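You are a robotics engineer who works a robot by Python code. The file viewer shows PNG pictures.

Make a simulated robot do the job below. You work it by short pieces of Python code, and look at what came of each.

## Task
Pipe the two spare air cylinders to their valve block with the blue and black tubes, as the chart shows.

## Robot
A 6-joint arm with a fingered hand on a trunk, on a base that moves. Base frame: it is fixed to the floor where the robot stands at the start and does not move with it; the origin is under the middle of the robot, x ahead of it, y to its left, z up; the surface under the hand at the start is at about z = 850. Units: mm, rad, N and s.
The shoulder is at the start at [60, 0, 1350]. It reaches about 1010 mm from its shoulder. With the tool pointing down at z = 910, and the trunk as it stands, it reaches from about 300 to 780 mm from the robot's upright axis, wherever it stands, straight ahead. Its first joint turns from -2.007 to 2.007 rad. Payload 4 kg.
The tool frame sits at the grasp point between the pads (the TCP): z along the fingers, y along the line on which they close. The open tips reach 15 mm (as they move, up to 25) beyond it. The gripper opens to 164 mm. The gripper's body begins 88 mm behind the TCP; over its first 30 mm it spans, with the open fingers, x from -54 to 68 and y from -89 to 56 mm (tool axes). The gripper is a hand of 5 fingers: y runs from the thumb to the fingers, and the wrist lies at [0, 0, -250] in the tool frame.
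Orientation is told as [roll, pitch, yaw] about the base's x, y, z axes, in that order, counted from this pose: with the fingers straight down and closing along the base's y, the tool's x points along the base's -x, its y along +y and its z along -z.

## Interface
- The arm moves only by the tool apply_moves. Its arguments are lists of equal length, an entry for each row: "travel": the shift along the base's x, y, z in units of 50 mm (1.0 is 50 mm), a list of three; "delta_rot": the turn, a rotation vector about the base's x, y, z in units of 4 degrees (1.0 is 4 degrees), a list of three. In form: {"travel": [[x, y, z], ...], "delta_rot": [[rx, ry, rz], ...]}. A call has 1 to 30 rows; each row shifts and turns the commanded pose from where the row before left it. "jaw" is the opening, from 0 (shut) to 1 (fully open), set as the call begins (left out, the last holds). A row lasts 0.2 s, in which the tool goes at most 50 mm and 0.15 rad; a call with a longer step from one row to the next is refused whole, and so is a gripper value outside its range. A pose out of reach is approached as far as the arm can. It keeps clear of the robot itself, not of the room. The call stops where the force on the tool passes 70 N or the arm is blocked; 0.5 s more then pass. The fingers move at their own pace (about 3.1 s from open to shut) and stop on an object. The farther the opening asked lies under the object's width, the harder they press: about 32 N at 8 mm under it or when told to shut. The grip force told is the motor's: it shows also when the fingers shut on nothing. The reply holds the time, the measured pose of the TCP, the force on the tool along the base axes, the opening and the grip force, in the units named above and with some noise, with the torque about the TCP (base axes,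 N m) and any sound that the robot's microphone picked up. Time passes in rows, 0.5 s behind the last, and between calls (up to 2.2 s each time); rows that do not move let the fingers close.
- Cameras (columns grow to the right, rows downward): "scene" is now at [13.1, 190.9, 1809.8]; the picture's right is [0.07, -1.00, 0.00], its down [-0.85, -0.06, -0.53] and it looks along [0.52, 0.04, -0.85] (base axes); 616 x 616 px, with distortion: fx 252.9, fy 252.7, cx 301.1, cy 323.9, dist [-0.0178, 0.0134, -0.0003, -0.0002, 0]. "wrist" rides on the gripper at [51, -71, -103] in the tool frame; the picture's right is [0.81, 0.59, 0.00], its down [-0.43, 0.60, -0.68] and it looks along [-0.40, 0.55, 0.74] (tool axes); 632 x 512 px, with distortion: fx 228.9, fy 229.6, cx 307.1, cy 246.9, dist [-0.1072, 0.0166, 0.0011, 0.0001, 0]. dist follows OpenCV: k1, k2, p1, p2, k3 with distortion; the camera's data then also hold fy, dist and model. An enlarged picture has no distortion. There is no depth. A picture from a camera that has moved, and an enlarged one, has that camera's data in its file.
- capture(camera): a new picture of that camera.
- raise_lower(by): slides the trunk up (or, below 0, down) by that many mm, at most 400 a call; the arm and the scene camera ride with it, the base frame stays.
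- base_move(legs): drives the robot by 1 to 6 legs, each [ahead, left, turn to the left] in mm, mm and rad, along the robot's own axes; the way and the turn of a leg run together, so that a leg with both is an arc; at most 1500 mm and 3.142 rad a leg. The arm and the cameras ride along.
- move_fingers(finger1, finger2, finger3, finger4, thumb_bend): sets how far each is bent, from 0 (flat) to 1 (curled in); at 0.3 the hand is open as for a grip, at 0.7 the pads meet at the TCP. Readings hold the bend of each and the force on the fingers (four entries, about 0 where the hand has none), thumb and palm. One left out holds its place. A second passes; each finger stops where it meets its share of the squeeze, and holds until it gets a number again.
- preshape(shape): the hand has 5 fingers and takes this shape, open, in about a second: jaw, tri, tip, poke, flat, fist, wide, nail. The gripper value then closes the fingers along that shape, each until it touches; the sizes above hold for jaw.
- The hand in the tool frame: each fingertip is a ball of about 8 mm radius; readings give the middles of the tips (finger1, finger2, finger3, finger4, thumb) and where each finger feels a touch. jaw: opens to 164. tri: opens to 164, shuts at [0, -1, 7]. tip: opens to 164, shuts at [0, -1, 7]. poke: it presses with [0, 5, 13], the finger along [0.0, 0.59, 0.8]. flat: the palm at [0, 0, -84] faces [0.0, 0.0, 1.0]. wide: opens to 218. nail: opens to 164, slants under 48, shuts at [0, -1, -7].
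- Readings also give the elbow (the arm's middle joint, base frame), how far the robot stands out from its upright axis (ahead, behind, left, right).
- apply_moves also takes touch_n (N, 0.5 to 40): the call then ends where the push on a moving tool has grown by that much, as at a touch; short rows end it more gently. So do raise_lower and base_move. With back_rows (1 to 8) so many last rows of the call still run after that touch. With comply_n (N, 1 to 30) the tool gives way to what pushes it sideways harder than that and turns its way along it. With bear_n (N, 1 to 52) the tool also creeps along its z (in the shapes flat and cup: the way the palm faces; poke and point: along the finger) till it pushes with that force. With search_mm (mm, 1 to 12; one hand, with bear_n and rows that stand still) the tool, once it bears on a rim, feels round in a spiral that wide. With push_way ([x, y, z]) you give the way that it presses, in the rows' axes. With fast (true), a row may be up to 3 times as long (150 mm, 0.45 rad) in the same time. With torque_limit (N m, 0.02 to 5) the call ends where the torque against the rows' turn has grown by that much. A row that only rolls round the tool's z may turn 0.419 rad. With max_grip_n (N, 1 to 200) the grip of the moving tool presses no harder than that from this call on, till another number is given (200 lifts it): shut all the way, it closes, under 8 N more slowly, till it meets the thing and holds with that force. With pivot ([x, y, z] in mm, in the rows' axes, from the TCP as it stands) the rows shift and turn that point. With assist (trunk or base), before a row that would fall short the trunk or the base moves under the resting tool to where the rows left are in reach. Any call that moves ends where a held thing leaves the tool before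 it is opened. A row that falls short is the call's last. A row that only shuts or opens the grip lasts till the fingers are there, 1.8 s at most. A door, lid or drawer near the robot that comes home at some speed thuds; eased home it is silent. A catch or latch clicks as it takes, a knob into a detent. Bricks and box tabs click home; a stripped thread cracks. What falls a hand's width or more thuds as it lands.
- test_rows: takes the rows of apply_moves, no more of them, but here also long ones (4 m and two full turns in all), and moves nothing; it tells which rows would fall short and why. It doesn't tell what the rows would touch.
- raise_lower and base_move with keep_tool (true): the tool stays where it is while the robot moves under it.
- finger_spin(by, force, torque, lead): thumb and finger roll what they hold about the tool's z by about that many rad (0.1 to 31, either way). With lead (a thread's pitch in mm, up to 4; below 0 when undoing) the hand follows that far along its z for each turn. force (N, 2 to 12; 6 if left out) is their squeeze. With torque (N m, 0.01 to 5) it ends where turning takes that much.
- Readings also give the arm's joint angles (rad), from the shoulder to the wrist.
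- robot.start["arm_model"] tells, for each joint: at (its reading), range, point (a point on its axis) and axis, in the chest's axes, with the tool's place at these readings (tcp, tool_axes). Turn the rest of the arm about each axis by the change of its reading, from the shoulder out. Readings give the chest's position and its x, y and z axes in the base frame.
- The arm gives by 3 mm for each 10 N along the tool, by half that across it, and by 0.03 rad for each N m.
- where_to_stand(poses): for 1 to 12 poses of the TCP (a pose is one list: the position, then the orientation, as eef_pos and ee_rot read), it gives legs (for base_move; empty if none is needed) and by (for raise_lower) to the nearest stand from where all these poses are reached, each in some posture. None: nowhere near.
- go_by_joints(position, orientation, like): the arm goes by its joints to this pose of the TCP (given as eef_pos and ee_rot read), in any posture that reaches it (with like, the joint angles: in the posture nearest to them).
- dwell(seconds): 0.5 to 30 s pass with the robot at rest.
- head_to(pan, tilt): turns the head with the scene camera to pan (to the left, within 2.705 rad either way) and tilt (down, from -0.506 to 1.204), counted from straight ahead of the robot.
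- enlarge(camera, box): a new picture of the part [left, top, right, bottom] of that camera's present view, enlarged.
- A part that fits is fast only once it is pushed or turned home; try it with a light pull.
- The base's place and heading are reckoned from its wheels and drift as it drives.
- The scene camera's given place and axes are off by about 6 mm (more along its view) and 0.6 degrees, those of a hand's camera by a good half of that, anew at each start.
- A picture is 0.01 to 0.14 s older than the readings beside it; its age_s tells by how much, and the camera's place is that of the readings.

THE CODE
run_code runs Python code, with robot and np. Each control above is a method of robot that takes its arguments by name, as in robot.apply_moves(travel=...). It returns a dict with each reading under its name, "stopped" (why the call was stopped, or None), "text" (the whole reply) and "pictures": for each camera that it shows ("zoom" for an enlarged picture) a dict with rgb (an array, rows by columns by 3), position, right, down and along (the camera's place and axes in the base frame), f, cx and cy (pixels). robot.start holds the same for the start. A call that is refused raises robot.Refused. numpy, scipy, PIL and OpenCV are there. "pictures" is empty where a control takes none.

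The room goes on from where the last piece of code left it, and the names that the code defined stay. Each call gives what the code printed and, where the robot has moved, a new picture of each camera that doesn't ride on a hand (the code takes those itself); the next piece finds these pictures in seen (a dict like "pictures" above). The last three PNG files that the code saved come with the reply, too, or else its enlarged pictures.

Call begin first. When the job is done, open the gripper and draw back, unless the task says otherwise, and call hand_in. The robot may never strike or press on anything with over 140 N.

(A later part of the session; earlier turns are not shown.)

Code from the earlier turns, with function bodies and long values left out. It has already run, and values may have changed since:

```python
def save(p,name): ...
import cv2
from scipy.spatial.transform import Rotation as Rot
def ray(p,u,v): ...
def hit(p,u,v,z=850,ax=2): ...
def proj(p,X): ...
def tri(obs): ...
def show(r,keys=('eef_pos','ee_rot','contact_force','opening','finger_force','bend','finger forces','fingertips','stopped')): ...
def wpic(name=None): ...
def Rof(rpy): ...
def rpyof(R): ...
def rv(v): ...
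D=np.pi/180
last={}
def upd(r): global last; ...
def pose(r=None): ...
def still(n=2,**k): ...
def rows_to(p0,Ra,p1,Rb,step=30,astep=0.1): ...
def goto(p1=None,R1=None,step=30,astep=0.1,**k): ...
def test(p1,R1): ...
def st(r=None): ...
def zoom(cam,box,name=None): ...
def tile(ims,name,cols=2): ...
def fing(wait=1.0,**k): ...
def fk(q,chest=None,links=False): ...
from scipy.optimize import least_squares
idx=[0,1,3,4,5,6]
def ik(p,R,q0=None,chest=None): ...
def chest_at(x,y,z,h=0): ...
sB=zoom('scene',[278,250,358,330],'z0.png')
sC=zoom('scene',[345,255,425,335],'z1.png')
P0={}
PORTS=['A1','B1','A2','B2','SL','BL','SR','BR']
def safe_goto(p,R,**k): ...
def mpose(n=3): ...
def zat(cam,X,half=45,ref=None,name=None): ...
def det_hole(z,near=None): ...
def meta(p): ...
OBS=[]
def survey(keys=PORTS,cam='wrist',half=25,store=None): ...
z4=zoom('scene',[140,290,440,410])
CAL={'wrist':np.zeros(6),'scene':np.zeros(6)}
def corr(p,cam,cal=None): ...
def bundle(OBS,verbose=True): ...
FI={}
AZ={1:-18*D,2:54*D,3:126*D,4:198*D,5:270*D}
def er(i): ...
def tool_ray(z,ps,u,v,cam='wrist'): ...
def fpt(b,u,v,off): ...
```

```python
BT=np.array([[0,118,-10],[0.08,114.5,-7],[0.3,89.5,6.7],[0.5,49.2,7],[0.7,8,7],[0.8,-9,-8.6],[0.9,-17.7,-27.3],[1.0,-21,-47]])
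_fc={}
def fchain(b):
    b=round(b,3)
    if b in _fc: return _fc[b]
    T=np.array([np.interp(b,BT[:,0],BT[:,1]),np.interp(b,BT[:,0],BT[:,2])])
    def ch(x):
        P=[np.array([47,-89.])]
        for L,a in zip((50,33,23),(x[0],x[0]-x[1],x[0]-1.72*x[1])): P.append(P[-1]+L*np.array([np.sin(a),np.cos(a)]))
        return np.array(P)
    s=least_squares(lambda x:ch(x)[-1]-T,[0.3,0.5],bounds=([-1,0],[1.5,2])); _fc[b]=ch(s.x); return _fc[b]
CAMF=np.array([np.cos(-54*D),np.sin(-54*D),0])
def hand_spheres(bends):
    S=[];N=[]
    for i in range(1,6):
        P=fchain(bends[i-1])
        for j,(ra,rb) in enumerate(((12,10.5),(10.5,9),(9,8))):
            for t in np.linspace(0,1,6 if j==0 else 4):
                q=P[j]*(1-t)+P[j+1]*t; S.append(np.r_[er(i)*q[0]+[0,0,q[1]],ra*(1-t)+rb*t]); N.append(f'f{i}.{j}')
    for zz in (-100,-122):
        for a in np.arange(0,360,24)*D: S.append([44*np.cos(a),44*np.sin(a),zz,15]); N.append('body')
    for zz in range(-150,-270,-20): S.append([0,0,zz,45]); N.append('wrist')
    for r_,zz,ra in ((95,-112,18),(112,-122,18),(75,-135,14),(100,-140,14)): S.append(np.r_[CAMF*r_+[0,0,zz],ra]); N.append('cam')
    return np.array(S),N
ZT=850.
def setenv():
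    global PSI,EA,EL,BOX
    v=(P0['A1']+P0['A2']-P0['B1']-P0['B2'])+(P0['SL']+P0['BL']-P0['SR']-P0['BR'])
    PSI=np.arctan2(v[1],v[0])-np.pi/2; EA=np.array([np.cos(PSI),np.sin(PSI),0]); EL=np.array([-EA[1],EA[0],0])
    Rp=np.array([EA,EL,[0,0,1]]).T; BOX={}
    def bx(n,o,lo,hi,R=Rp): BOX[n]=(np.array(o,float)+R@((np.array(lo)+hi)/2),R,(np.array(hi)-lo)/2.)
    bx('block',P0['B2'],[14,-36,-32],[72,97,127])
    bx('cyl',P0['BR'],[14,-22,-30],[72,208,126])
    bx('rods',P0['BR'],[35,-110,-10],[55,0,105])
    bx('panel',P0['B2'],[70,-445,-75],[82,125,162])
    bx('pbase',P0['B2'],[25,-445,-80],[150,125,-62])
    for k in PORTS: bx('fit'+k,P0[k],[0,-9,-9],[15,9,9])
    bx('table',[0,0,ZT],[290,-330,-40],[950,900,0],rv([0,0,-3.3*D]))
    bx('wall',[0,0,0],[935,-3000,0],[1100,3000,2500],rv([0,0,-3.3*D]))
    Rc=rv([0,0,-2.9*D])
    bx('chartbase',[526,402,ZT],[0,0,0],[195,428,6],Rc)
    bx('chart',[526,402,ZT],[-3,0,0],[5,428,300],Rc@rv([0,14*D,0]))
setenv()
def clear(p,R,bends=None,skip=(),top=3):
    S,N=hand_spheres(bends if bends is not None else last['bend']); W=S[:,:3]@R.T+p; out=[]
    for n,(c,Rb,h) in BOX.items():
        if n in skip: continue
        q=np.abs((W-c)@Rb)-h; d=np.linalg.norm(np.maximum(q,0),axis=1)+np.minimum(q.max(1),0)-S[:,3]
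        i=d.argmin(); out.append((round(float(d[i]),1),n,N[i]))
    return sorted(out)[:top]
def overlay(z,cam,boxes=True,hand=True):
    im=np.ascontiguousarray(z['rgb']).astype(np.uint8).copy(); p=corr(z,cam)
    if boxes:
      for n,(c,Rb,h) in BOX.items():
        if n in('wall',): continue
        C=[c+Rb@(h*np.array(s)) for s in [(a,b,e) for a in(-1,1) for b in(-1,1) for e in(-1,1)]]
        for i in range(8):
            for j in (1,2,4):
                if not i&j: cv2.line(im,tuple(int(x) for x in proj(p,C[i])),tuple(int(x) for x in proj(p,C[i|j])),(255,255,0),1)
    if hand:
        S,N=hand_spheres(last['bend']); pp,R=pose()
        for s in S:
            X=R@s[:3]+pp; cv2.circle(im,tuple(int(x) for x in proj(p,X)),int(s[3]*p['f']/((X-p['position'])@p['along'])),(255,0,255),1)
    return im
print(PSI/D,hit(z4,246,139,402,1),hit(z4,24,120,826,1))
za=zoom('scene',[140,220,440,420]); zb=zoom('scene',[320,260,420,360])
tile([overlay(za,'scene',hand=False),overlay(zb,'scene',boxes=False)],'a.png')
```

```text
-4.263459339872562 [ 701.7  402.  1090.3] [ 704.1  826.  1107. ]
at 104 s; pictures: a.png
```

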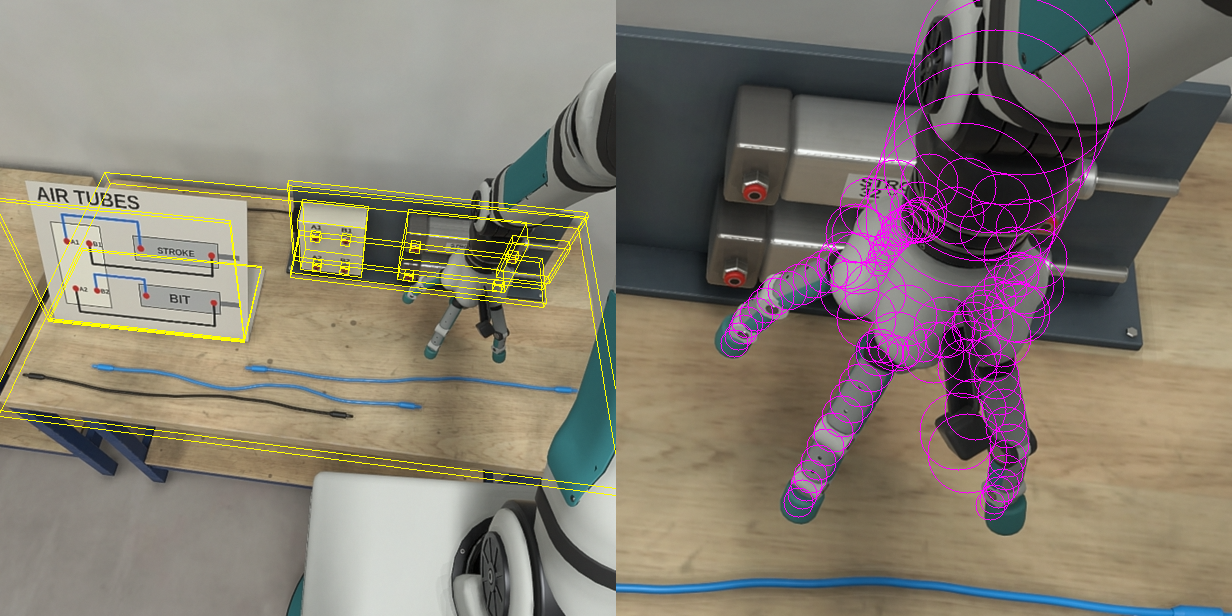

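```python
_setenv=setenv
def setenv():
    _setenv(); Rc=rv([0,0,-2.9*D])
    for i,a in enumerate((20,26,32,38)):
        Rb=Rc@rv([0,a*D,0]); BOX['chart%d'%i]=(np.array([526,398,ZT])+Rb@np.array([0,216,152]),Rb,np.array([8,218,152.]))
    del BOX['chart']
setenv()
def path_clear(p1,R1,bends=None,skip=()):
    p0,Ra=pose(); w=Rot.from_matrix(R1@Ra.T).as_rotvec(); p1=np.array(p1,float)
    n=int(max(np.linalg.norm(p1-p0)/8,np.linalg.norm(w)/0.04))+2
    return min(clear(p0+(p1-p0)*t,rv(w*t)@Ra,bends,skip,1)[0]+(round(t,2),) for t in np.linspace(0,1,n)[1:])
def safe_goto(p,R=None,margin=10,skip=(),**k):
    if R is None: R=pose()[1]
    c=path_clear(p,R,skip=skip)
    if c[0]<margin: print('NOT MOVED: clearance',c); return None
    t=test(p,R)
    if not t.startswith('every row'):
        print('NOT MOVED:',t); return None
    return goto(p,R,**k)
def Rgrasp(az,th,S=3,roll=0):
    F=-er(S); z=np.array([0,0,1.])
    dt=F*np.cos(th)+z*np.sin(th); ut=F*np.sin(th)-z*np.cos(th)
    d=np.array([np.cos(az),np.sin(az),0]); u=rv(d*roll)@z
    return np.array([d,np.cross(u,d),u]).T@np.array([dt,np.cross(ut,dt),ut])
def pinch_t(S=3): return er(S)*4.4+np.array([0,0,7.])
def iks(p,R,chest):
    out=[]
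    az=np.arctan2(p[1]-chest[0][1],p[0]-chest[0][0])
    for q4 in (-1.5,0,1.5):
      for q5 in (0.7,-0.7):
        for q6 in (-2,0,2):
            q,e=ik(p,R,[-az,0.6,0,1.7,q4,q5,q6],chest)
            if e<0.5 and not any(np.abs(q-o).max()<0.05 for o in out): out.append(q)
    return [[float(x) for x in q[idx]] for q in out]
th=40*D
for S in (3,):
  for by,cz in ((0,1350),(0,1150),(350,1250),(-300,1250)):
    print('S',S,'base y',by,'cz',cz)
    ch=chest_at(-60,by,cz)
    for n,X,az in (('ins B2',P0['B2']-EA*16,PSI),('ins BL',P0['BL']-EA*16,PSI),('pickR',np.array([464,-245,858.]),-90*D),('pickL',np.array([467,370,858.]),90*D),('pickR2',np.array([410,70,858.]),-90*D)):
        R=Rgrasp(az,th,S); p=X-R@pinch_t(S); print('  ',n,iks(p,R,ch))
R=Rgrasp(PSI,th,3); print(clear(P0['B2']-EA*16-R@pinch_t(3),R,[0.64,0.67,1,0.67,0.64],top=6))
R=Rgrasp(90*D,th,3); print(clear(np.array([467,370,858.])-R@pinch_t(3),R,[0.5,0.62,1,0.62,0.5],top=6))
```

```text
S 3 base y 0 cz 1350
   ins B2 [[-0.41, 1.1, 1.61, -2.15, 0.37, -1.2], [-0.41, 1.1, 1.61, 0.99, -0.37, 1.94]]
   ins BL [[-0.16, 1.05, 1.76, -2.74, 0.39, -0.83], [-0.16, 1.05, 1.76, 0.4, -0.39, 2.32]]
   pickR [[0.18, 1.2, 1.71, -1.47, 0.69, -0.99], [0.18, 1.2, 1.71, 1.67, -0.69, 2.15]]
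   pickL [[-0.42, 1.24, 1.58, 1.58, 0.63, -0.11]]
   pickR2 [[-0.51, 1.2, 1.72, -0.86, 0.83, -0.9], [-0.51, 1.2, 1.71, 2.28, -0.83, 2.24]]
S 3 base y 0 cz 1150
   ins B2 [[-0.41, 0.65, 1.79, -1.36, 0.31, -2.04], [-0.41, 0.65, 1.79, 1.78, -0.31, 1.11]]
   ins BL [[-0.16, 0.57, 1.94, -1.94, 0.16, -1.64], [-0.16, 0.57, 1.94, 1.2, -0.16, 1.5]]
   pickR [[0.18, 0.68, 1.98, -1.19, 0.75, -1.35], [0.18, 0.68, 1.98, 1.95, -0.75, 1.79]]
   pickL [[-0.42, 0.75, 1.84, -1.86, -0.66, -2.88], [-0.42, 0.75, 1.85, 1.28, 0.66, 0.26]]
   pickR2 [[-0.51, 0.68, 1.98, -0.73, 1.0, -1.12], [-0.51, 0.68, 1.98, 2.42, -1.0, 2.02]]
S 3 base y 350 cz 1250
   ins B2 [[0.27, 0.82, 1.83, -0.57, -0.23, 2.92], [0.27, 0.82, 1.83, 2.57, 0.23, -0.22]]
   ins BL [[0.51, 0.91, 1.65, -1.34, -0.28, -2.78], [0.51, 0.91, 1.65, 1.8, 0.28, 0.36]]
   pickR [[0.75, 1.21, 1.23, -1.24, 0.52, -1.89], [0.75, 1.21, 1.23, 1.91, -0.52, 1.25]]
   pickL [[0.29, 0.96, 1.83, 0.95, 0.86, -0.17], [0.29, 0.96, 1.83, -2.2, -0.86, 2.97]]
   pickR2 [[0.28, 0.89, 2.02, -1.57, 0.67, -0.99], [0.28, 0.89, 2.02, 1.57, -0.67, 2.15]]
S 3 base y -300 cz 1250
   ins B2 [[-0.81, 1.29, 0.85, -0.86, 0.71, -2.3], [-0.81, 1.29, 0.85, 2.28, -0.71, 0.84]]
   ins BL [[-0.66, 1.02, 1.41, -1.25, 0.47, -1.95], [-0.66, 1.02, 1.4, 1.89, -0.47, 1.2]]
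   pickR [[-0.44, 0.99, 1.74, -0.81, 0.94, -1.1], [-0.44, 0.99, 1.74, 2.33, -0.94, 2.05]]
   pickL [[-0.83, 1.37, 0.89, -2.17, -0.55, -2.14], [-0.83, 1.37, 0.89, 0.98, 0.55, 1.0]]
   pickR2 []
[(-2.7, 'fitB2', 'f1.2'), (5.2, 'block', 'f5.1'), (19.7, 'fitB1', 'f1.0'), (20.4, 'fitA1', 'f5.0'), (28.3, 'fitA2', 'f4.1'), (61.2, 'panel', 'f5.1')]
[(-2.0, 'table', 'f2.2'), (23.6, 'chart0', 'f1.1'), (27.2, 'chart1', 'f1.2'), (29.0, 'chart2', 'f1.2'), (30.3, 'chart3', 'f1.2'), (34.8, 'chartbase', 'f1.2')]
at 104 s; pictures: none, as the robot has not moved
```

```python
fing(finger4=0.3,wait=2)
views=[([520,-40,1060],[0,0,-54],[0,0,0]),([520,-120,1000],[0,0,-54],[0,0.3,0]),([510,-60,1010],[0,0,-75],[0.35,0.1,0]),([510,-170,1040],[0,0,-30],[-0.35,0.1,0]),
       ([500,-40,1120],[0,0,-20],[0,0.35,0]),([520,110,1100],[0,0,-80],[0,0.35,0]),([500,170,1020],[0,0,-54],[-0.3,0.25,0]),([510,150,1060],[0,0,-54],[0.35,0.0,0])]
for p,a,t in views:
    if safe_goto(p,rv(t)@Rof(np.array(a)*D),margin=25) is None: continue
    still(2); print(p,a,last['contact_force'],survey())
s=bundle(OBS); setenv(); print(PSI/D)
w=wpic('w.png')
```

```text
{'finger4': 0.3} -> [0.3, 0.3, 0.3, 0.3, 0.31] [[84.9, -28.1, 6.8], [52.3, 72.9, 5.8], [-53.0, 71.8, 6.3], [-84.8, -28.3, 6.8], [0.2, -90.1, 6.1]] [0.0, 0.1, 0.1, 0.0, 0.0, 0.0] 90.8 
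[520, -40, 1060] [0, 0, -54] [-0.1, 0.1, 0.3] ['A1', 'BL', 'SR', 'BR']
[520, -120, 1000] [0, 0, -54] [-0.1, 0.5, -0.3] ['B2', 'SL']
[510, -60, 1010] [0, 0, -75] [1.1, -0.2, -0.1] ['A1', 'B1', 'A2', 'BR']
[510, -170, 1040] [0, 0, -30] [0.1, -0.2, 0.3] ['B1', 'BR']
[500, -40, 1120] [0, 0, -20] [0.2, -0.1, 0.7] ['A2', 'B2', 'BL']
[520, 110, 1100] [0, 0, -80] [-0.1, 0.0, 0.3] ['A1', 'SL', 'BL', 'BR']
[500, 170, 1020] [0, 0, -54] [-0.6, 0.6, 0.3] ['B2', 'BL', 'SR']
[510, 150, 1060] [0, 0, -54] [0.2, -0.1, 0.5] ['A1', 'B1', 'A2', 'B2', 'BL', 'SR', 'BR']
A1 [ 673.4  261.4 1018.9] sd [0.7 0.6 0.7] 7
B1 [ 667.7  200.5 1020.2] sd [0.5 0.5 0.6] 7
A2 [672.4 260.2 924.2] sd [0.6 0.5 0.7] 8
B2 [668.1 200.7 924.6] sd [0.5 0.4 0.6] 10
SL [ 660.9   64.4 1018.7] sd [0.7 0.5 0.7] 4
BL [661.   64.1 922.5] sd [0.7 0.4 0.8] 8
BR [ 648.3 -121.6  924.1] sd [0.7 0.5 0.8] 8
SR [ 648.7 -122.3 1018. ] sd [1.  0.8 0.7] 5
wrist [-0.1  1.2  1.2] [-10.1   2.5  -4.9] sd [0.6 0.7 0.5] [1.6 1.5 0.8]
scene [2.2 0.8 0.9] [-2.   5.8  0.8] sd [4.2 4.1 3. ] [4.  4.  2.9]
res [ 2.1  0.1  0.4  0.7  0.3 -0.1  0.7 -0.1  1.2  0.4 -1.6 -0.2 -1.1 -0.1  0.1 -0.3  1.   0.2  0.2 -0.6  0.8 -1.9  0.7 -1.9 -0.  -0.2 -0.5 -0.6 -1.4
 -0.5 -0.3 -1.  -1.3  1.6  0.   1.6 -0.6  0.9  0.5  0.5  1.5  0.2 -0.2 -0.2  0.6  0.3 -0.4 -0.2  0.1  0.2 -0.   0.3  0.  -0.3 -0.4 -1.6  1.   1.4
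  0.5  0.1  0.3  0.1  0.6  0.9  0.8 -0.7 -0.1 -0.5 -0.4  0.5  3.  -0.2  0.3  0.5  2.3 -0.9 -0.7 -1.4 -0.6 -0.5 71.5 33.9 -0.3  0.5 -1.6  0.5 -3.3
 -0.3 -0.3 -0.7 -1.1 -0.7 -0.7 -0.4 -0.5  1.   1.   0.4  0.3  0.1  0.1 -0.1  0.   0.7 -1.3  0.1 -0.5 -0.1 -0.4 -0.8 -0.8 -0.2 -1.5  1. ]
-4.033104118534439
at 128 s; pictures: scene, w.png
```

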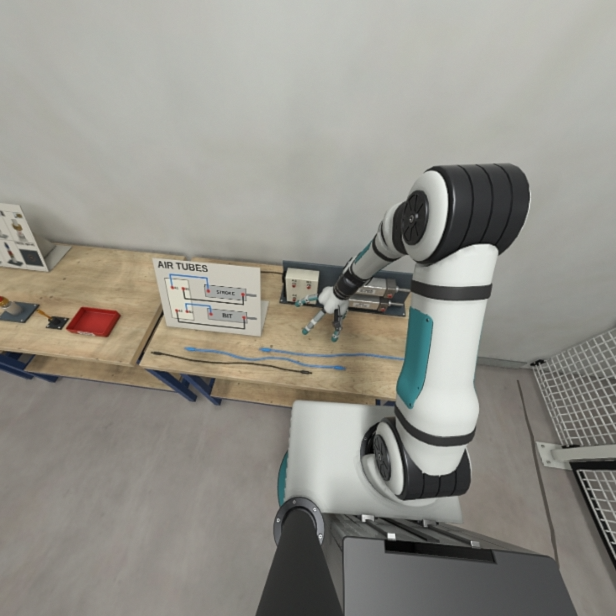

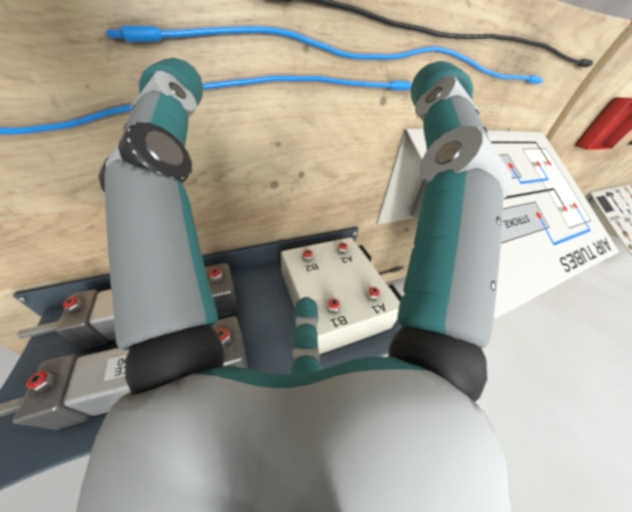

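```python
r_=np.abs(s.fun[:2*len(OBS)]).reshape(-1,2).max(1); OBS=[o for o,e in zip(OBS,r_) if e<5]
s=bundle(OBS); setenv(); print(PSI/D)
Xp=np.array([464,-250,856.]); PV=[]
for p,yaw in (([440,-250,940],-54),([464,-290,950],0),([470,-200,950],-110)):
    if safe_goto(p,Rof([0,0,yaw*D]),margin=25) is None: continue
    still(2); PV.append(zat('wrist',Xp,55))
tile(PV,'a.png')
```

```text
A1 [ 673.4  261.5 1018.9] sd [0.8 0.6 0.7] 7
B1 [ 668.   200.5 1020. ] sd [0.5 0.5 0.6] 7
A2 [672.1 260.5 924.5] sd [0.6 0.5 0.7] 7
B2 [668.1 200.7 924.5] sd [0.5 0.4 0.6] 10
SL [ 660.9   64.5 1018.7] sd [0.7 0.5 0.7] 4
BL [660.7  64.1 922.5] sd [0.6 0.4 0.8] 8
BR [ 647.7 -121.6  924.4] sd [0.7 0.5 0.8] 8
SR [ 648.3 -122.1 1018.3] sd [1.  0.8 0.7] 5
wrist [0.3 1.7 0.8] [-7.8  1.4 -4.6] sd [0.6 0.7 0.5] [1.6 1.5 0.8]
scene [2.  0.6 0.5] [-2.2  5.9  1.4] sd [4.2 4.1 3. ] [4.  4.  2.9]
res [ 2.2  0.1  0.4  0.5  0.6  0.2  0.8 -0.   1.5  0.4 -1.4 -0.1 -1.1 -0.4  0.6  0.2  1.  -0.   0.5 -0.9  0.7 -1.7  0.7 -2.  -0.1 -0.2 -0.7 -0.6 -1.1
 -0.2 -0.4 -0.8 -1.6  1.5 -0.   1.6 -0.7  0.9  0.5  0.5  1.5 -0.  -0.2 -0.3  0.7  0.2 -0.5 -0.3  0.1  0.3 -0.1  0.2  0.1 -0.2 -0.4 -1.4  1.3  1.6
  0.4  0.2  0.2  0.2  0.5  1.   0.8 -0.8 -0.1 -0.6 -0.7  0.4  2.1 -0.2  0.9  0.3  2.  -1.  -0.4 -0.8 -0.3 -0.5 -0.   1.1 -1.3  0.8 -3.3 -0.4 -0.3
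 -0.6 -1.3 -0.6 -1.1 -0.2 -0.5  0.9  1.1  0.4  0.3  0.1  0.1  0.2 -0.2  0.8 -0.7  0.5 -0.6  0.1 -0.3 -0.7 -0.9 -0.2 -1.5  0.9]
-4.071176613938724
at 140 s; pictures: scene, a.png
```

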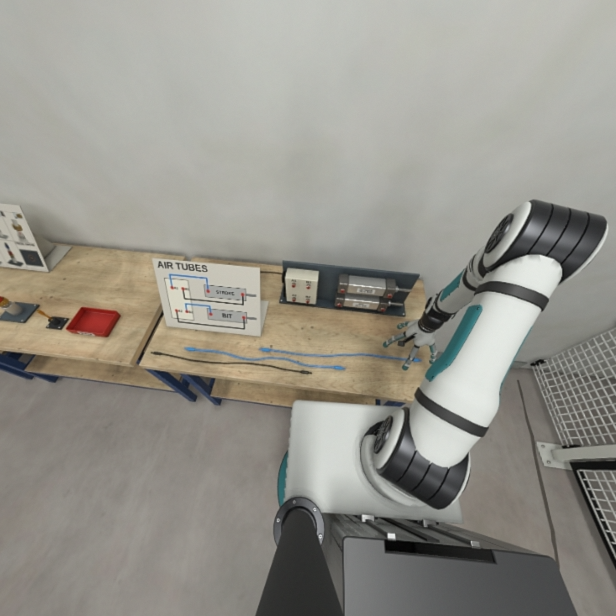

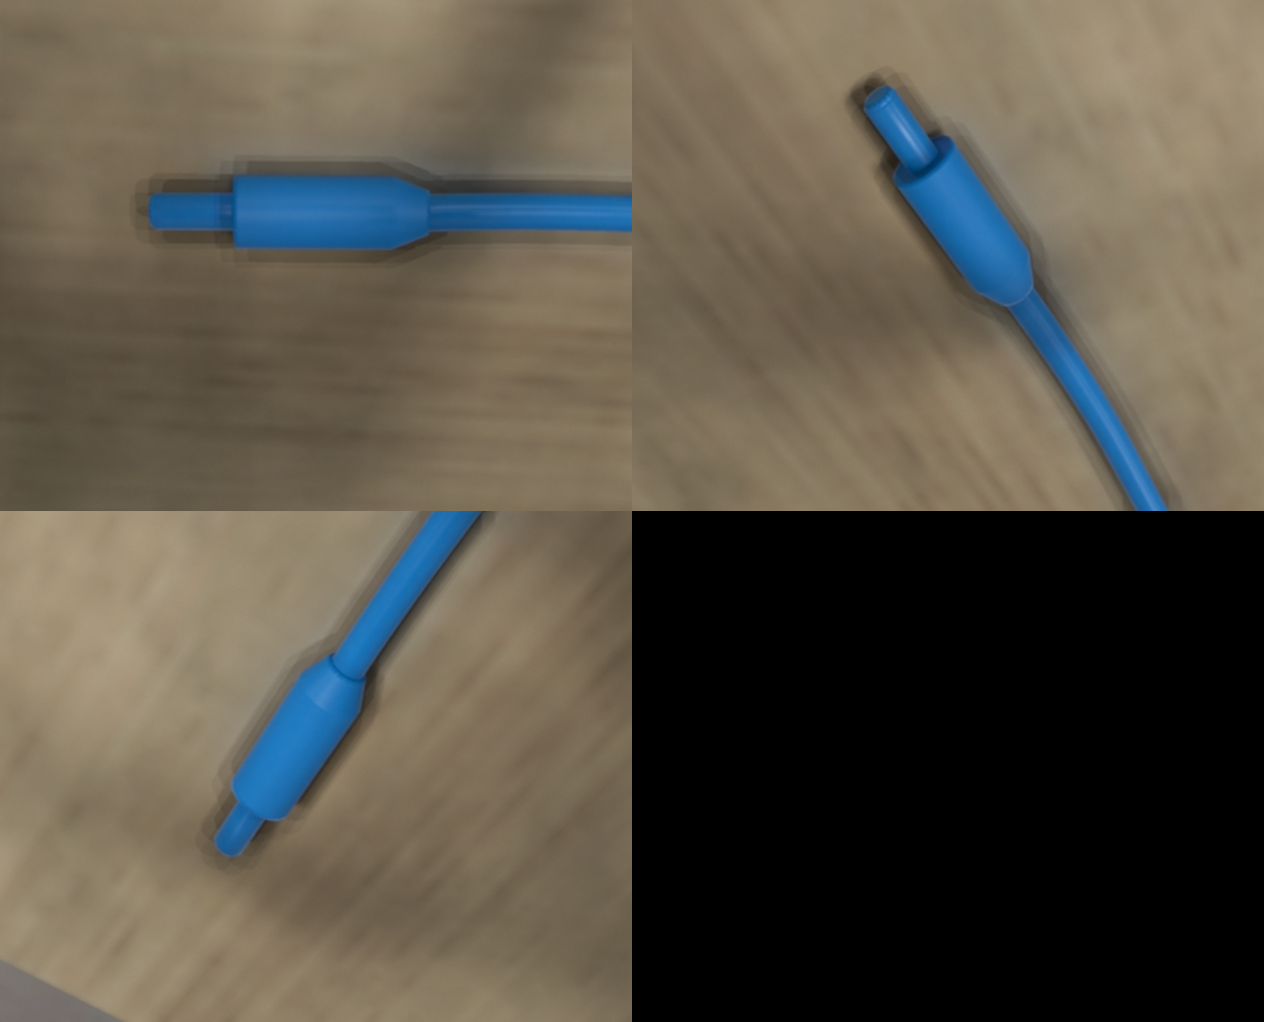

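```python
c=[corr(z,'wrist') for z in PV]
tip,res=tri([(c[0],149,211),(c[1],879-632,97),(c[2],229,843-511)]); print(tip,res)
back,res=tri([(c[0],430,213),(c[1],1021-632,292),(c[2],348,666-511)]); print(back,res,np.linalg.norm(tip-back))
dep=(tip-c[0]['position'])@c[0]['along']; k=dep/c[0]['f']; print('mm/px',k)
print('tip len',(234-149)*k,'sleeve',(392-234)*k,'cone',(430-392)*k,'tip dia',36*k,'sleeve dia',72*k, 'fy', c[0]['f']/np.hypot(c[0]['f'],211-c[0]['cy']))
safe_goto([550,-180,960],Rof([0,0,-54*D]))
upd(robot.preshape(shape='jaw')); still(14,jaw=0.15)
safe_goto([550,-180,885],Rof([0,0,-54*D]))
r=upd(robot.apply_moves(travel=[[0,0,-0.03]]*25,delta_rot=[[0,0,0]]*25,touch_n=2)); print(r['text'])
```

```text
[ 459.2 -278.   854.9] [0.4 0.7 0.5]
[ 458.9 -231.8  855.9] [0.8 1.  0.9] 46.14430357295712
mm/px 0.16620214789131832
tip len 14.127182570762058 sleeve 26.259939366828295 cone 6.315681619870096 tip dia 5.983277324087459 sleeve dia 11.966554648174919 fy 0.9703851425147786
clock: 154.0
eef_pos: [549.3, -181.2, 864.9]
ee_rot: [-0.001, -0.002, -0.942]
contact_force: [-0.9, -0.3, -0.3]
wrist_torque: [0.01, 0.05, -0.01]
opening: 25.8
finger_force: 0.1
shape: jaw
bend: [0.64, 0.65, 0.65, 0.64, 0.64]
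finger forces: [0.4, 0.0, 0.0, 0.1, 0.1, 0.0]
fingertips: [[18.8, -6.1, 6.2], [11.0, 15.5, 6.2], [-11.1, 15.9, 5.7], [-18.7, -5.7, 6.1], [-0.6, -19.9, 5.9]]
touch: [[17.3, -4.6, 15.6], -, -, -, -]
joint angles: [0.353, 1.096, 0.0, 1.66, -0.002, 0.382, -0.979]
elbow: [369.9, -111.8, 1475.8]
joints allow a turn about the tool's z of: [4.014, -1.92]
trunk travel left (down, up): [-879.0, 111.0]
robot x, y, heading: [-2.9, -1.9, 0.005]
stands out: [614.0, 308.0, 308.0, 308.0]
chest position: [2.5, 1.1, 1349.5]
chest axes: [[1.0, 0.0, -0.0018], [0.0, 1.0, -0.0001], [0.0018, 0.0001, 1.0]]
head pan, tilt: [0.072, 1.016]
stopped in row 15: the force on the tool changed by as much as was asked; the commanded pose now lies on the row's line, as far along as the tool got
at 154 s; pictures: scene
```

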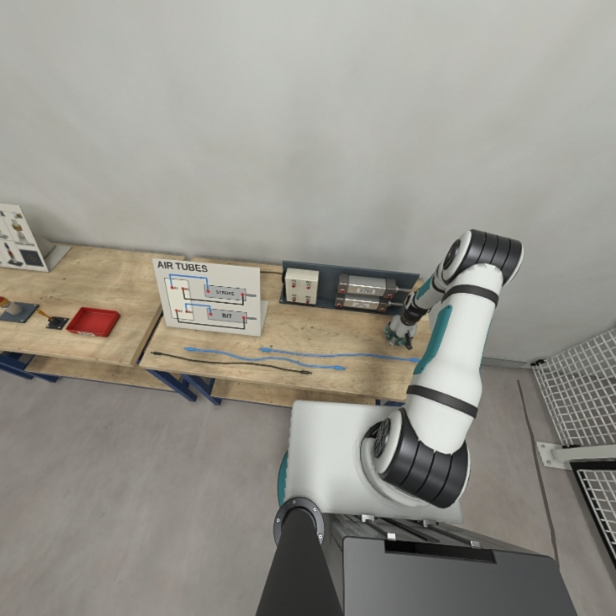

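```python
goto([550,-181,980]); still(14,jaw=0.8)
fing(finger3=1.0,wait=2.5)
fing(finger2=0.58,finger4=0.58,finger1=0.5,thumb_bend=0.5,wait=1.5)
def jpath(wps,chest=None,q0=None,n=8):
    p0,Ra=pose() if q0 is None else fk(q0,chest); q=np.array(last['joint angles'] if q0 is None else q0)
    for p1,R1 in wps:
        w=Rot.from_matrix(R1@Ra.T).as_rotvec(); me=0; mq5=9; mj=0
        for t in np.linspace(0,1,n+1)[1:]:
            qn,e=ik(p0+(np.array(p1)-p0)*t,rv(w*t)@Ra,q,chest); me=max(me,e); mq5=min(mq5,abs(qn[5])); mj=max(mj,np.abs(qn-q).max()); q=qn
        print([float(x) for x in q[idx]],'err',me,'min|q5|',mq5,'maxjump',round(mj,2)); p0,Ra=np.array(p1,float),R1
    return q
TH=40*D
X=np.array([459,-245,858.]); Rg=Rgrasp(-90*D,TH)
jpath([([500,-220,1000],Rgrasp(-120*D,0)),(X-Rg@pinch_t()+[0,0,100],Rg),(X-Rg@pinch_t(),Rg)])
wpic('w.png');
```

```text
{'finger3': 1.0} -> [0.38, 0.38, 1.0, 0.38, 0.4] [[70.0, -23.6, 5.8], [43.0, 59.3, 7.1], [12.5, -16.9, -45.4], [-69.7, -23.0, 6.5], [-0.1, -73.3, 7.0]] [0.1, 0.0, 0.0, 0.1, 0.1, 0.1] 71.5 
{'finger2': 0.58, 'finger4': 0.58, 'finger1': 0.5, 'thumb_bend': 0.5} -> [0.5, 0.57, 1.0, 0.57, 0.5] [[47.1, -15.1, 5.5], [21.1, 28.2, 6.2], [12.5, -16.9, -45.4], [-32.6, -10.6, 6.2], [0.4, -49.9, 7.0]] [0.0, 0.1, 0.0, 0.0, 0.0, 0.0] 43.3 
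[0.47, 0.73, 1.91, 0.0, 0.5, -2.14] err 0 min|q5| 0.5 maxjump 0.15
[0.21, 0.87, 2.09, -1.56, 0.68, -0.92] err 0 min|q5| 0.44 maxjump 0.24
[0.21, 1.15, 1.92, -1.69, 0.69, -0.74] err 0 min|q5| 0.68 maxjump 0.04
at 166 s; pictures: scene, w.png
```

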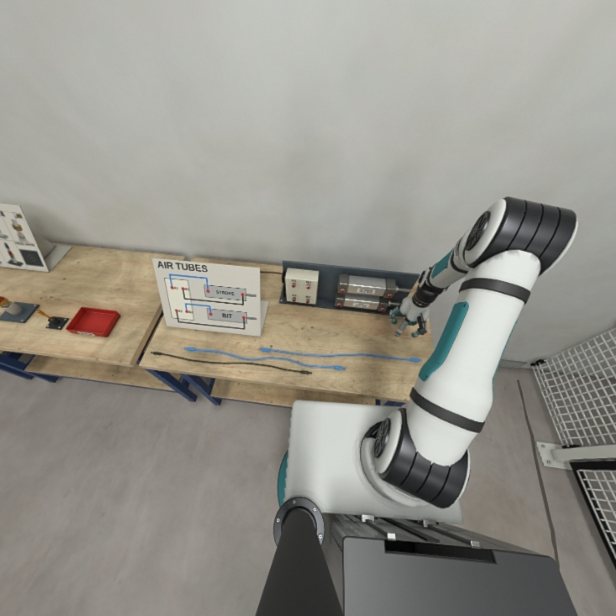

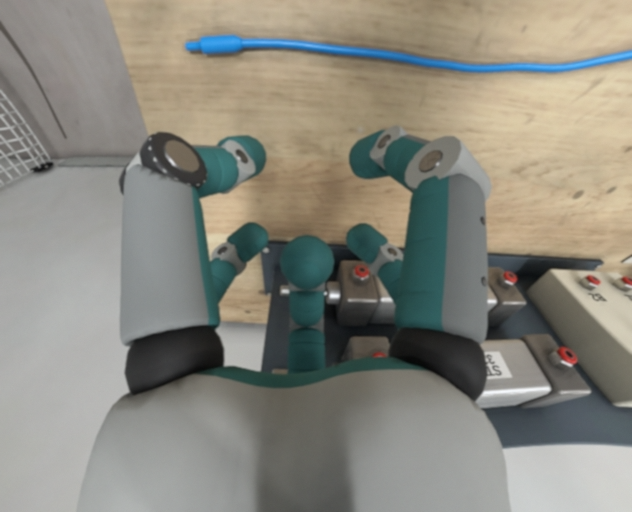

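```python
safe_goto([500,-220,1000],Rgrasp(-120*D,0),margin=20)
safe_goto(X-Rg@pinch_t()+[0,0,100],Rg,margin=20)
safe_goto(X-Rg@pinch_t()+[0,0,35],Rg,margin=15); st()
w=wpic(); zw=zoom('wrist',[230,110,385,260]); zs=zat('scene',X+[0,0,60],50)
tile([w,zw,zs],'a.png')
```

```text
pos [459.8, -244.2, 902.2] rot [-0.6, 0.385, 0.508] F [-0.3, -0.4, 0.5] op 43.3 g 0.1 ff [0.0, 0.0, 0.1, 0.1, 0.0, 0.1] q [0.206, 1.051, 0.0, 1.99, -1.663, 0.684, -0.777]
at 172 s; pictures: scene, a.png
```

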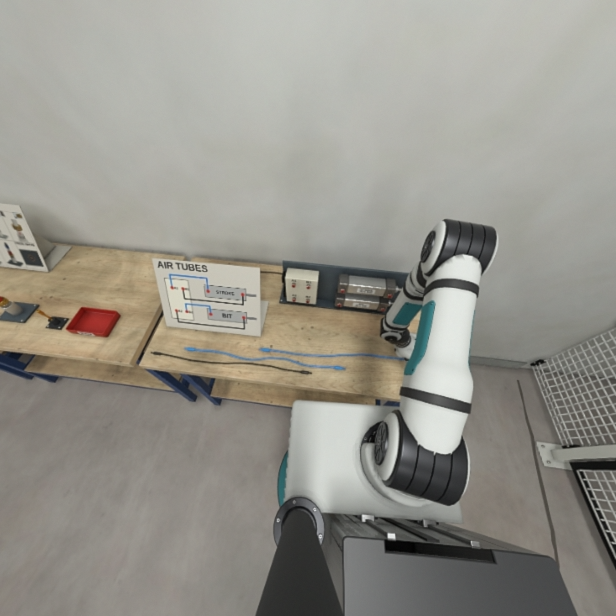

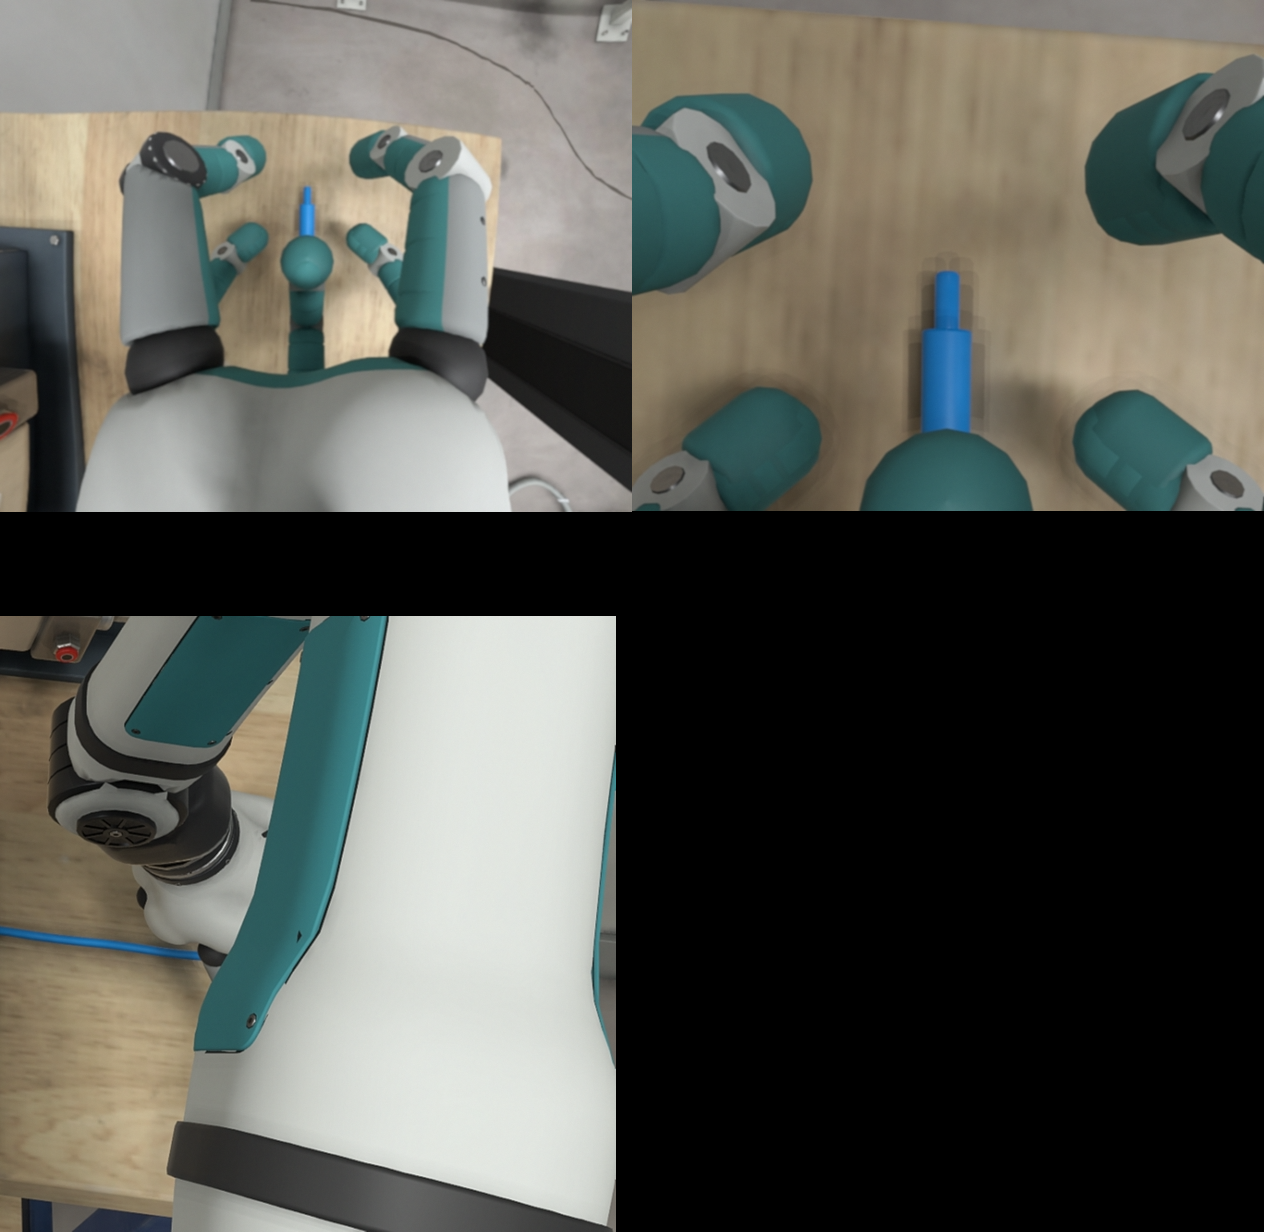

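```python
def down_touch(maxd=45,step=1.5,n=2.0):
    k=int(maxd/step); r=None
    while k>0:
        m=min(k,30); r=upd(robot.apply_moves(travel=[[0,0,-step/50]]*m,delta_rot=[[0,0,0]]*m,touch_n=n)); k-=m
        if r['stopped']: break
    return r
def tipsW(r=None):
    r=r or last; p,R=pose(r); return np.array(r['fingertips'])@R.T+p
def rel(d,step=10,**k):
    d=np.array(d,float); n=max(1,int(np.ceil(np.linalg.norm(d)/step)))
    return upd(robot.apply_moves(travel=[list(d/n/50)]*n,delta_rot=[[0,0,0]]*n,**k))
fing(finger2=0.64,finger4=0.64,wait=0.5)
r=down_touch(); st(); print(tipsW(),r.get('touch'))
fing(finger2=0.665,finger4=0.665,wait=0.5); print(tipsW())
r=down_touch(6,0.5); st(); print(tipsW(),r.get('touch'))
z1=zoom('wrist',[230,110,385,260])
r=fing(finger2=0.75,finger4=0.75,wait=1); print(r['text']); print(tipsW())
z2=zoom('wrist',[230,110,385,260]); tile([z1,z2],'a.png')
```

```text
{'finger2': 0.64, 'finger4': 0.64} -> [0.5, 0.64, 1.0, 0.64, 0.5] [[47.1, -15.1, 5.5], [11.7, 16.8, 7.6], [12.3, -17.6, -46.9], [-19.9, -5.7, 6.8], [-0.3, -48.6, 7.0]] [0.0, 0.1, 0.0, 0.0, 0.0, 0.1] 43.3 
pos [459.8, -243.4, 869.6] rot [-0.6, 0.386, 0.509] F [0.9, 0.3, 2.9] op 43.3 g 0.7 ff [0.0, 1.3, 0.0, 0.9, 0.0, 0.0] q [0.206, 1.143, 0.0, 1.925, -1.698, 0.686, -0.735] stopped in row 25: the force on the tool changed by as much as was asked; the commanded pose now lies on the row's line, as far along as the tool got
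[[ 430.6 -277.5  891. ]
 [ 440.7 -243.7  860.7]
 [ 460.  -229.6  919.3]
 [ 478.9 -243.1  860.2]
 [ 488.6 -277.8  889.6]] [None, [6.6, 17.8, 15.3], None, [-19.2, -0.8, 15.7], None]
{'finger2': 0.665, 'finger4': 0.665} -> [0.5, 0.66, 1.0, 0.66, 0.5] [[47.1, -15.1, 5.5], [10.1, 14.2, 5.5], [12.3, -17.6, -46.9], [-16.1, -4.3, 6.0], [0.6, -50.6, 6.9]] [0.1, 0.0, 0.0, 0.1, 0.0, 0.1] 43.3 
[[ 430.9 -277.1  889. ]
 [ 443.6 -242.2  859.9]
 [ 460.3 -229.2  917.4]
 [ 475.7 -242.1  859.3]
 [ 489.4 -278.9  889. ]]
pos [460.3, -242.9, 867.6] rot [-0.601, 0.385, 0.509] F [0.5, -0.4, 0.7] op 43.3 g 1.0 ff [0.1, 1.4, 0.1, 0.5, 0.0, 0.0] q [0.206, 1.145, 0.0, 1.923, -1.698, 0.688, -0.735] stopped in row 5: the force on the tool changed by as much as was asked; the commanded pose now lies on the row's line, as far along as the tool got
[[ 431.1 -277.   889. ]
 [ 446.4 -241.5  858.8]
 [ 460.4 -229.1  917.3]
 [ 475.5 -242.8  858.2]
 [ 489.2 -278.1  888.2]] [None, [2.6, 15.8, 15.3], None, [-14.9, 0.8, 16.6], None]
{'finger2': 0.75, 'finger4': 0.75} -> [0.5, 0.67, 1.0, 0.71, 0.5] [[47.1, -15.1, 5.5], [9.2, 9.8, 6.6], [12.3, -17.6, -46.9], [-5.7, -2.7, 5.0], [0.2, -49.5, 7.1]] [0.0, 4.4, 0.0, 4.5, 0.1, 0.0] 43.3 
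clock: 184.7
eef_pos: [460.2, -244.1, 867.8]
ee_rot: [-0.598, 0.384, 0.511]
contact_force: [-0.3, 0.5, 0.0]
mean force: [0.25, 0.17, 0.0]
wrist_torque: [-0.02, -0.03, -0.01]
opening: 43.3
finger_force: 3.9
shape: fingers
bend: [0.5, 0.67, 1.0, 0.71, 0.5]
finger forces: [0.0, 4.4, 0.0, 4.5, 0.1, 0.0]
fingertips: [[47.1, -15.1, 5.5], [9.2, 9.8, 6.6], [12.3, -17.6, -46.9], [-5.7, -2.7, 5.0], [0.2, -49.5, 7.1]]
touch: [-, [2.7, 7.9, 9.7], -, [-4.0, 1.0, 9.0], -]
joint angles: [0.206, 1.145, 0.0, 1.923, -1.698, 0.686, -0.733]
elbow: [391.4, -71.0, 1459.1]
trunk travel left (down, up): [-879.0, 111.0]
robot x, y, heading: [-2.9, -1.9, 0.005]
stands out: [517.0, 308.0, 308.0, 308.0]
chest position: [2.3, 1.5, 1349.6]
chest axes: [[1.0, 0.0, -0.0017], [0.0, 1.0, -0.0004], [0.0017, 0.0004, 1.0]]
head pan, tilt: [0.072, 1.016]
[[ 431.  -278.3  889.1]
 [ 447.  -246.5  861.1]
 [ 460.4 -230.4  917.5]
 [ 466.4 -246.4  863.2]
 [ 489.2 -279.3  888.3]]
at 185 s; pictures: scene, a.png
```

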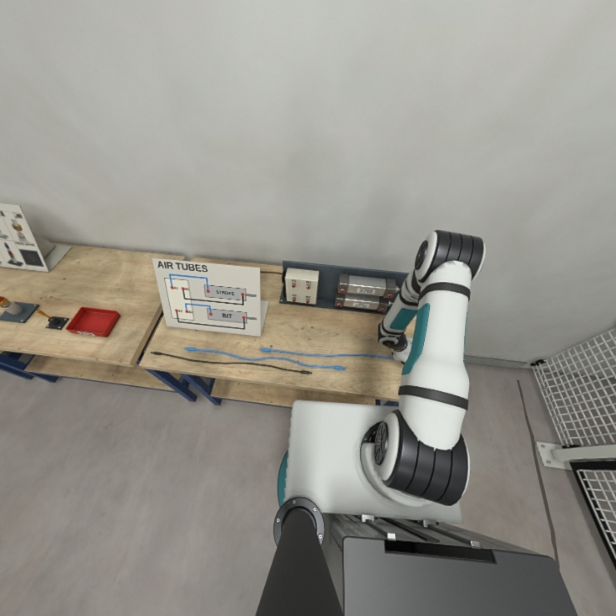

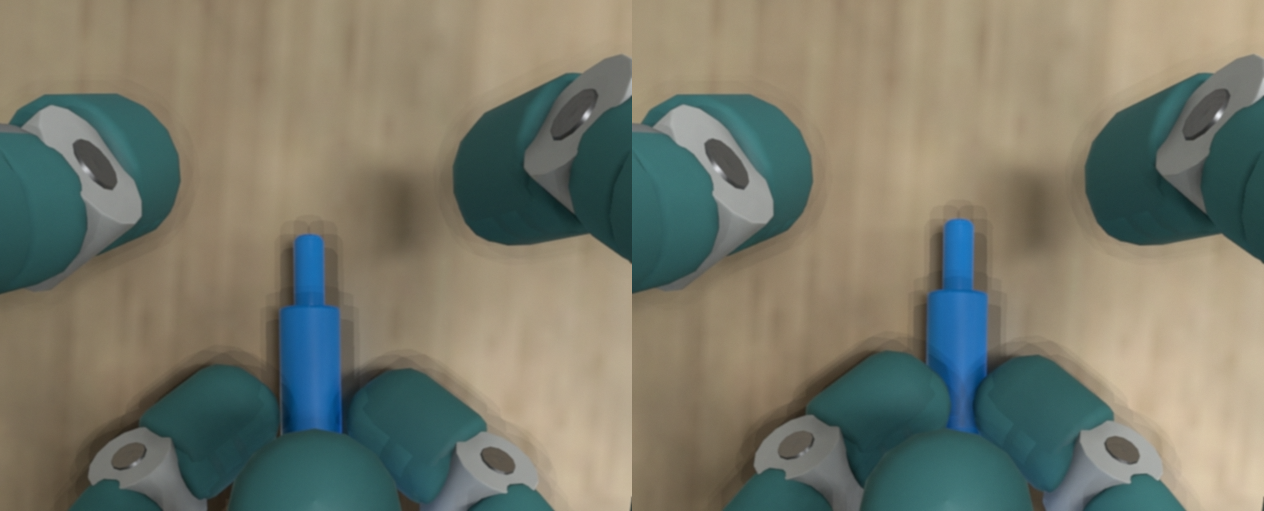

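```python
def touchW(r=None):
    r=r or last; p,R=pose(r); return [None if t is None else np.round(R@np.array(t)+p,1) for t in r.get('touch',[])]
print(touchW())
rel([0,0,20],5); st(); print(last['bend'],tipsW(),touchW())
z1=zoom('wrist',[230,110,385,260]); 
tile([z1,z2],'a.png')
```

```text
[None, array([ 453.4, -246.7,  857.3]), None, array([ 462.9, -247.5,  858.9]), None]
pos [460.4, -244.4, 888.1] rot [-0.598, 0.384, 0.511] F [0.5, -0.6, -0.4] op 43.3 g 4.2 ff [0.0, 4.1, 0.1, 4.2, 0.1, 0.1] q [0.206, 1.089, 0.0, 1.963, -1.681, 0.684, -0.757] 
[0.5, 0.67, 1.0, 0.71, 0.5] [[ 431.2 -278.6  909.4]
 [ 447.2 -246.8  881.4]
 [ 460.6 -230.7  937.8]
 [ 466.6 -246.7  883.5]
 [ 489.4 -279.6  908.6]] [None, array([ 454.1, -247.3,  878.6]), None, array([ 463.2, -248.2,  878.9]), None]
at 186 s; pictures: scene, a.png
```

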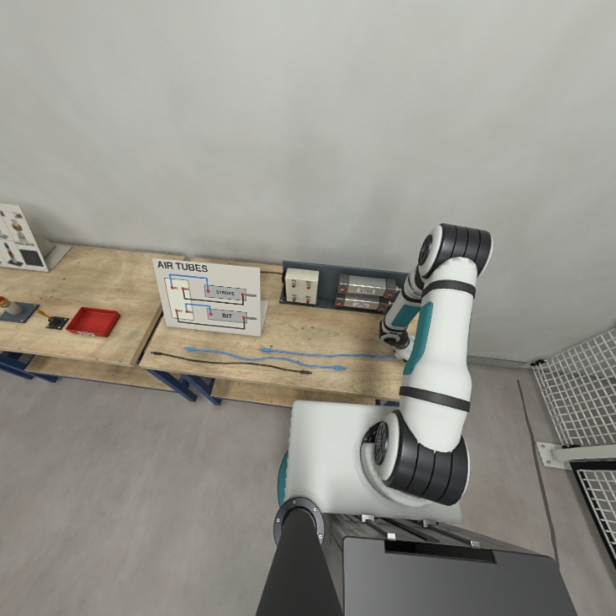

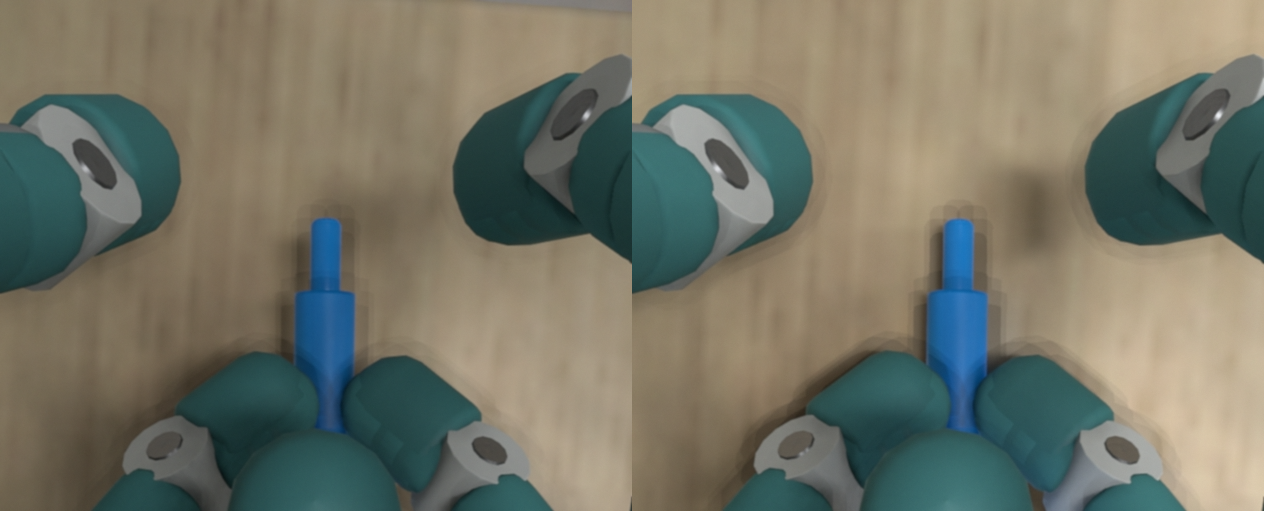

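```python
down_touch(24,1.0,1.5); st()
fing(finger2=0.655,finger4=0.655,wait=0.5)
def press_to(fz,maxit=6):
    for i in range(maxit):
        r=upd(robot.dwell(seconds=0.5)); f=r['mean force'][2]
        if abs(f-fz)<0.8: break
        rel([0,0,-np.clip((fz-f)*0.45,-1.5,1.5)])
    return f
def rep():
    T=tipsW(); print(' tcp z',last['eef_pos'][2],'F',last.get('mean force'),'bend',last['bend'],'ff',last['finger forces'],'P',T[1],T[3],'d',round(np.linalg.norm(T[1]-T[3]),1),touchW())
press_to(4); rep()
for b in (0.67,0.685,0.70,0.73,0.8):
    upd(robot.move_fingers(finger2=b,finger4=b)); upd(robot.dwell(seconds=0.5)); print(b); rep(); press_to(4); rep()
z1=zoom('wrist',[230,110,385,260],'a.png')
```

```text
pos [459.1, -243.7, 868.3] rot [-0.598, 0.384, 0.511] F [0.7, 0.3, -1.0] op 43.3 g 5.1 ff [0.0, 4.4, 0.0, 4.9, 0.0, 0.0] q [0.208, 1.145, 0.0, 1.923, -1.7, 0.686, -0.733] stopped in row 22: the force on the tool changed by as much as was asked; the commanded pose now lies on the row's line, as far along as the tool got
{'finger2': 0.655, 'finger4': 0.655} -> [0.5, 0.65, 1.0, 0.65, 0.5] [[47.1, -15.1, 5.5], [10.3, 14.2, 7.1], [12.3, -17.6, -46.9], [-17.4, -5.8, 6.3], [0.4, -49.8, 7.7]] [0.1, 0.3, 0.0, 0.3, 0.0, 0.0] 43.4 
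 tcp z 868.8 F [-0.15, -0.24, 4.52] bend [0.5, 0.65, 1.0, 0.65, 0.5] ff [0.0, 4.4, 0.0, 2.1, 0.1, 0.0] P [ 443.8 -243.6  860.2] [ 477.7 -244.9  859.7] d 34.0 [None, array([ 446.2, -245.4,  850.3]), None, array([ 475.3, -247.4,  850.7]), None]
0.67
 tcp z 867.4 F [-0.81, 0.6, 3.47] bend [0.5, 0.69, 1.0, 0.67, 0.5] ff [0.0, 1.7, 0.0, 1.5, 0.0, 0.0] P [ 448.7 -244.8  861.8] [ 473.4 -246.8  861.6] d 24.8 [None, array([ 456.6, -246.4,  858. ]), None, array([ 468. , -246.5,  858.9]), None]
 tcp z 867.6 F [0.49, -1.14, 3.72] bend [0.5, 0.65, 1.0, 0.69, 0.5] ff [0.0, 2.1, 0.0, 3.1, 0.1, 0.1] P [ 442.8 -243.9  859. ] [ 470.5 -240.5  859.7] d 27.9 [None, array([ 445.6, -246.4,  849.6]), None, array([ 468. , -241.7,  850.4]), None]
0.685
 tcp z 866.2 F [1.15, -0.02, 3.25] bend [0.5, 0.67, 1.0, 0.71, 0.5] ff [0.0, 0.4, 0.0, 0.5, 0.1, 0.0] P [ 445.3 -250.7  861.1] [ 466.9 -247.   860.7] d 21.9 [None, array([ 451.9, -253.6,  857.7]), None, array([ 459.6, -250.3,  858.2]), None]
 tcp z 868.4 F [-0.12, -0.27, 3.86] bend [0.5, 0.69, 1.0, 0.68, 0.5] ff [0.0, 2.1, 0.0, 2.1, 0.0, 0.0] P [ 448.6 -243.8  861.5] [ 471.4 -245.5  861.6] d 22.8 [None, array([ 452.3, -245.5,  851.6]), None, array([ 468.7, -248.1,  851.1]), None]
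0.7
 tcp z 867.6 F [0.7, -0.16, 5.73] bend [0.5, 0.69, 1.0, 0.69, 0.5] ff [0.0, 1.0, 0.1, 4.8, 0.1, 0.0] P [ 452.2 -245.2  860.2] [ 468.1 -244.6  859.4] d 15.9 [None, array([ 456.8, -247.6,  857.2]), None, array([ 465.3, -247.7,  851.8]), None]
 tcp z 868.2 F None bend [0.5, 0.69, 1.0, 0.72, 0.5] ff [0.0, 0.0, 0.0, 0.0, 0.0, 0.0] P [ 450.6 -243.5  861.7] [ 462.1 -244.2  864.8] d 11.9 []
0.73
 tcp z 868.3 F [-0.17, 0.5, 1.24] bend [0.5, 0.71, 1.0, 0.72, 0.5] ff [0.0, 0.0, 0.0, 0.0, 0.0, 0.0] P [ 452.9 -242.9  862.2] [ 463.8 -244.   867.1] d 11.9 []
 tcp z 865.1 F [0.02, 1.1, 3.21] bend [0.5, 0.71, 1.0, 0.73, 0.5] ff [0.0, 0.1, 0.0, 0.0, 0.1, 0.1] P [ 452.5 -245.3  860.5] [ 462.6 -245.2  863.8] d 10.6 []
0.8
 tcp z 864.8 F [0.25, -0.51, -0.39] bend [0.5, 0.73, 1.0, 0.75, 0.5] ff [0.1, 0.0, 0.1, 0.0, 0.0, 0.0] P [ 454.1 -243.6  863.1] [ 462.5 -245.   868. ] d 9.8 []
 tcp z 860.1 F None bend [0.5, 0.73, 1.0, 0.75, 0.5] ff [0.1, 0.1, 0.0, 0.0, 0.2, 0.0] P [ 453.4 -243.6  860. ] [ 462.  -244.7  864.3] d 9.7 []
at 229 s; pictures: scene, a.png
```

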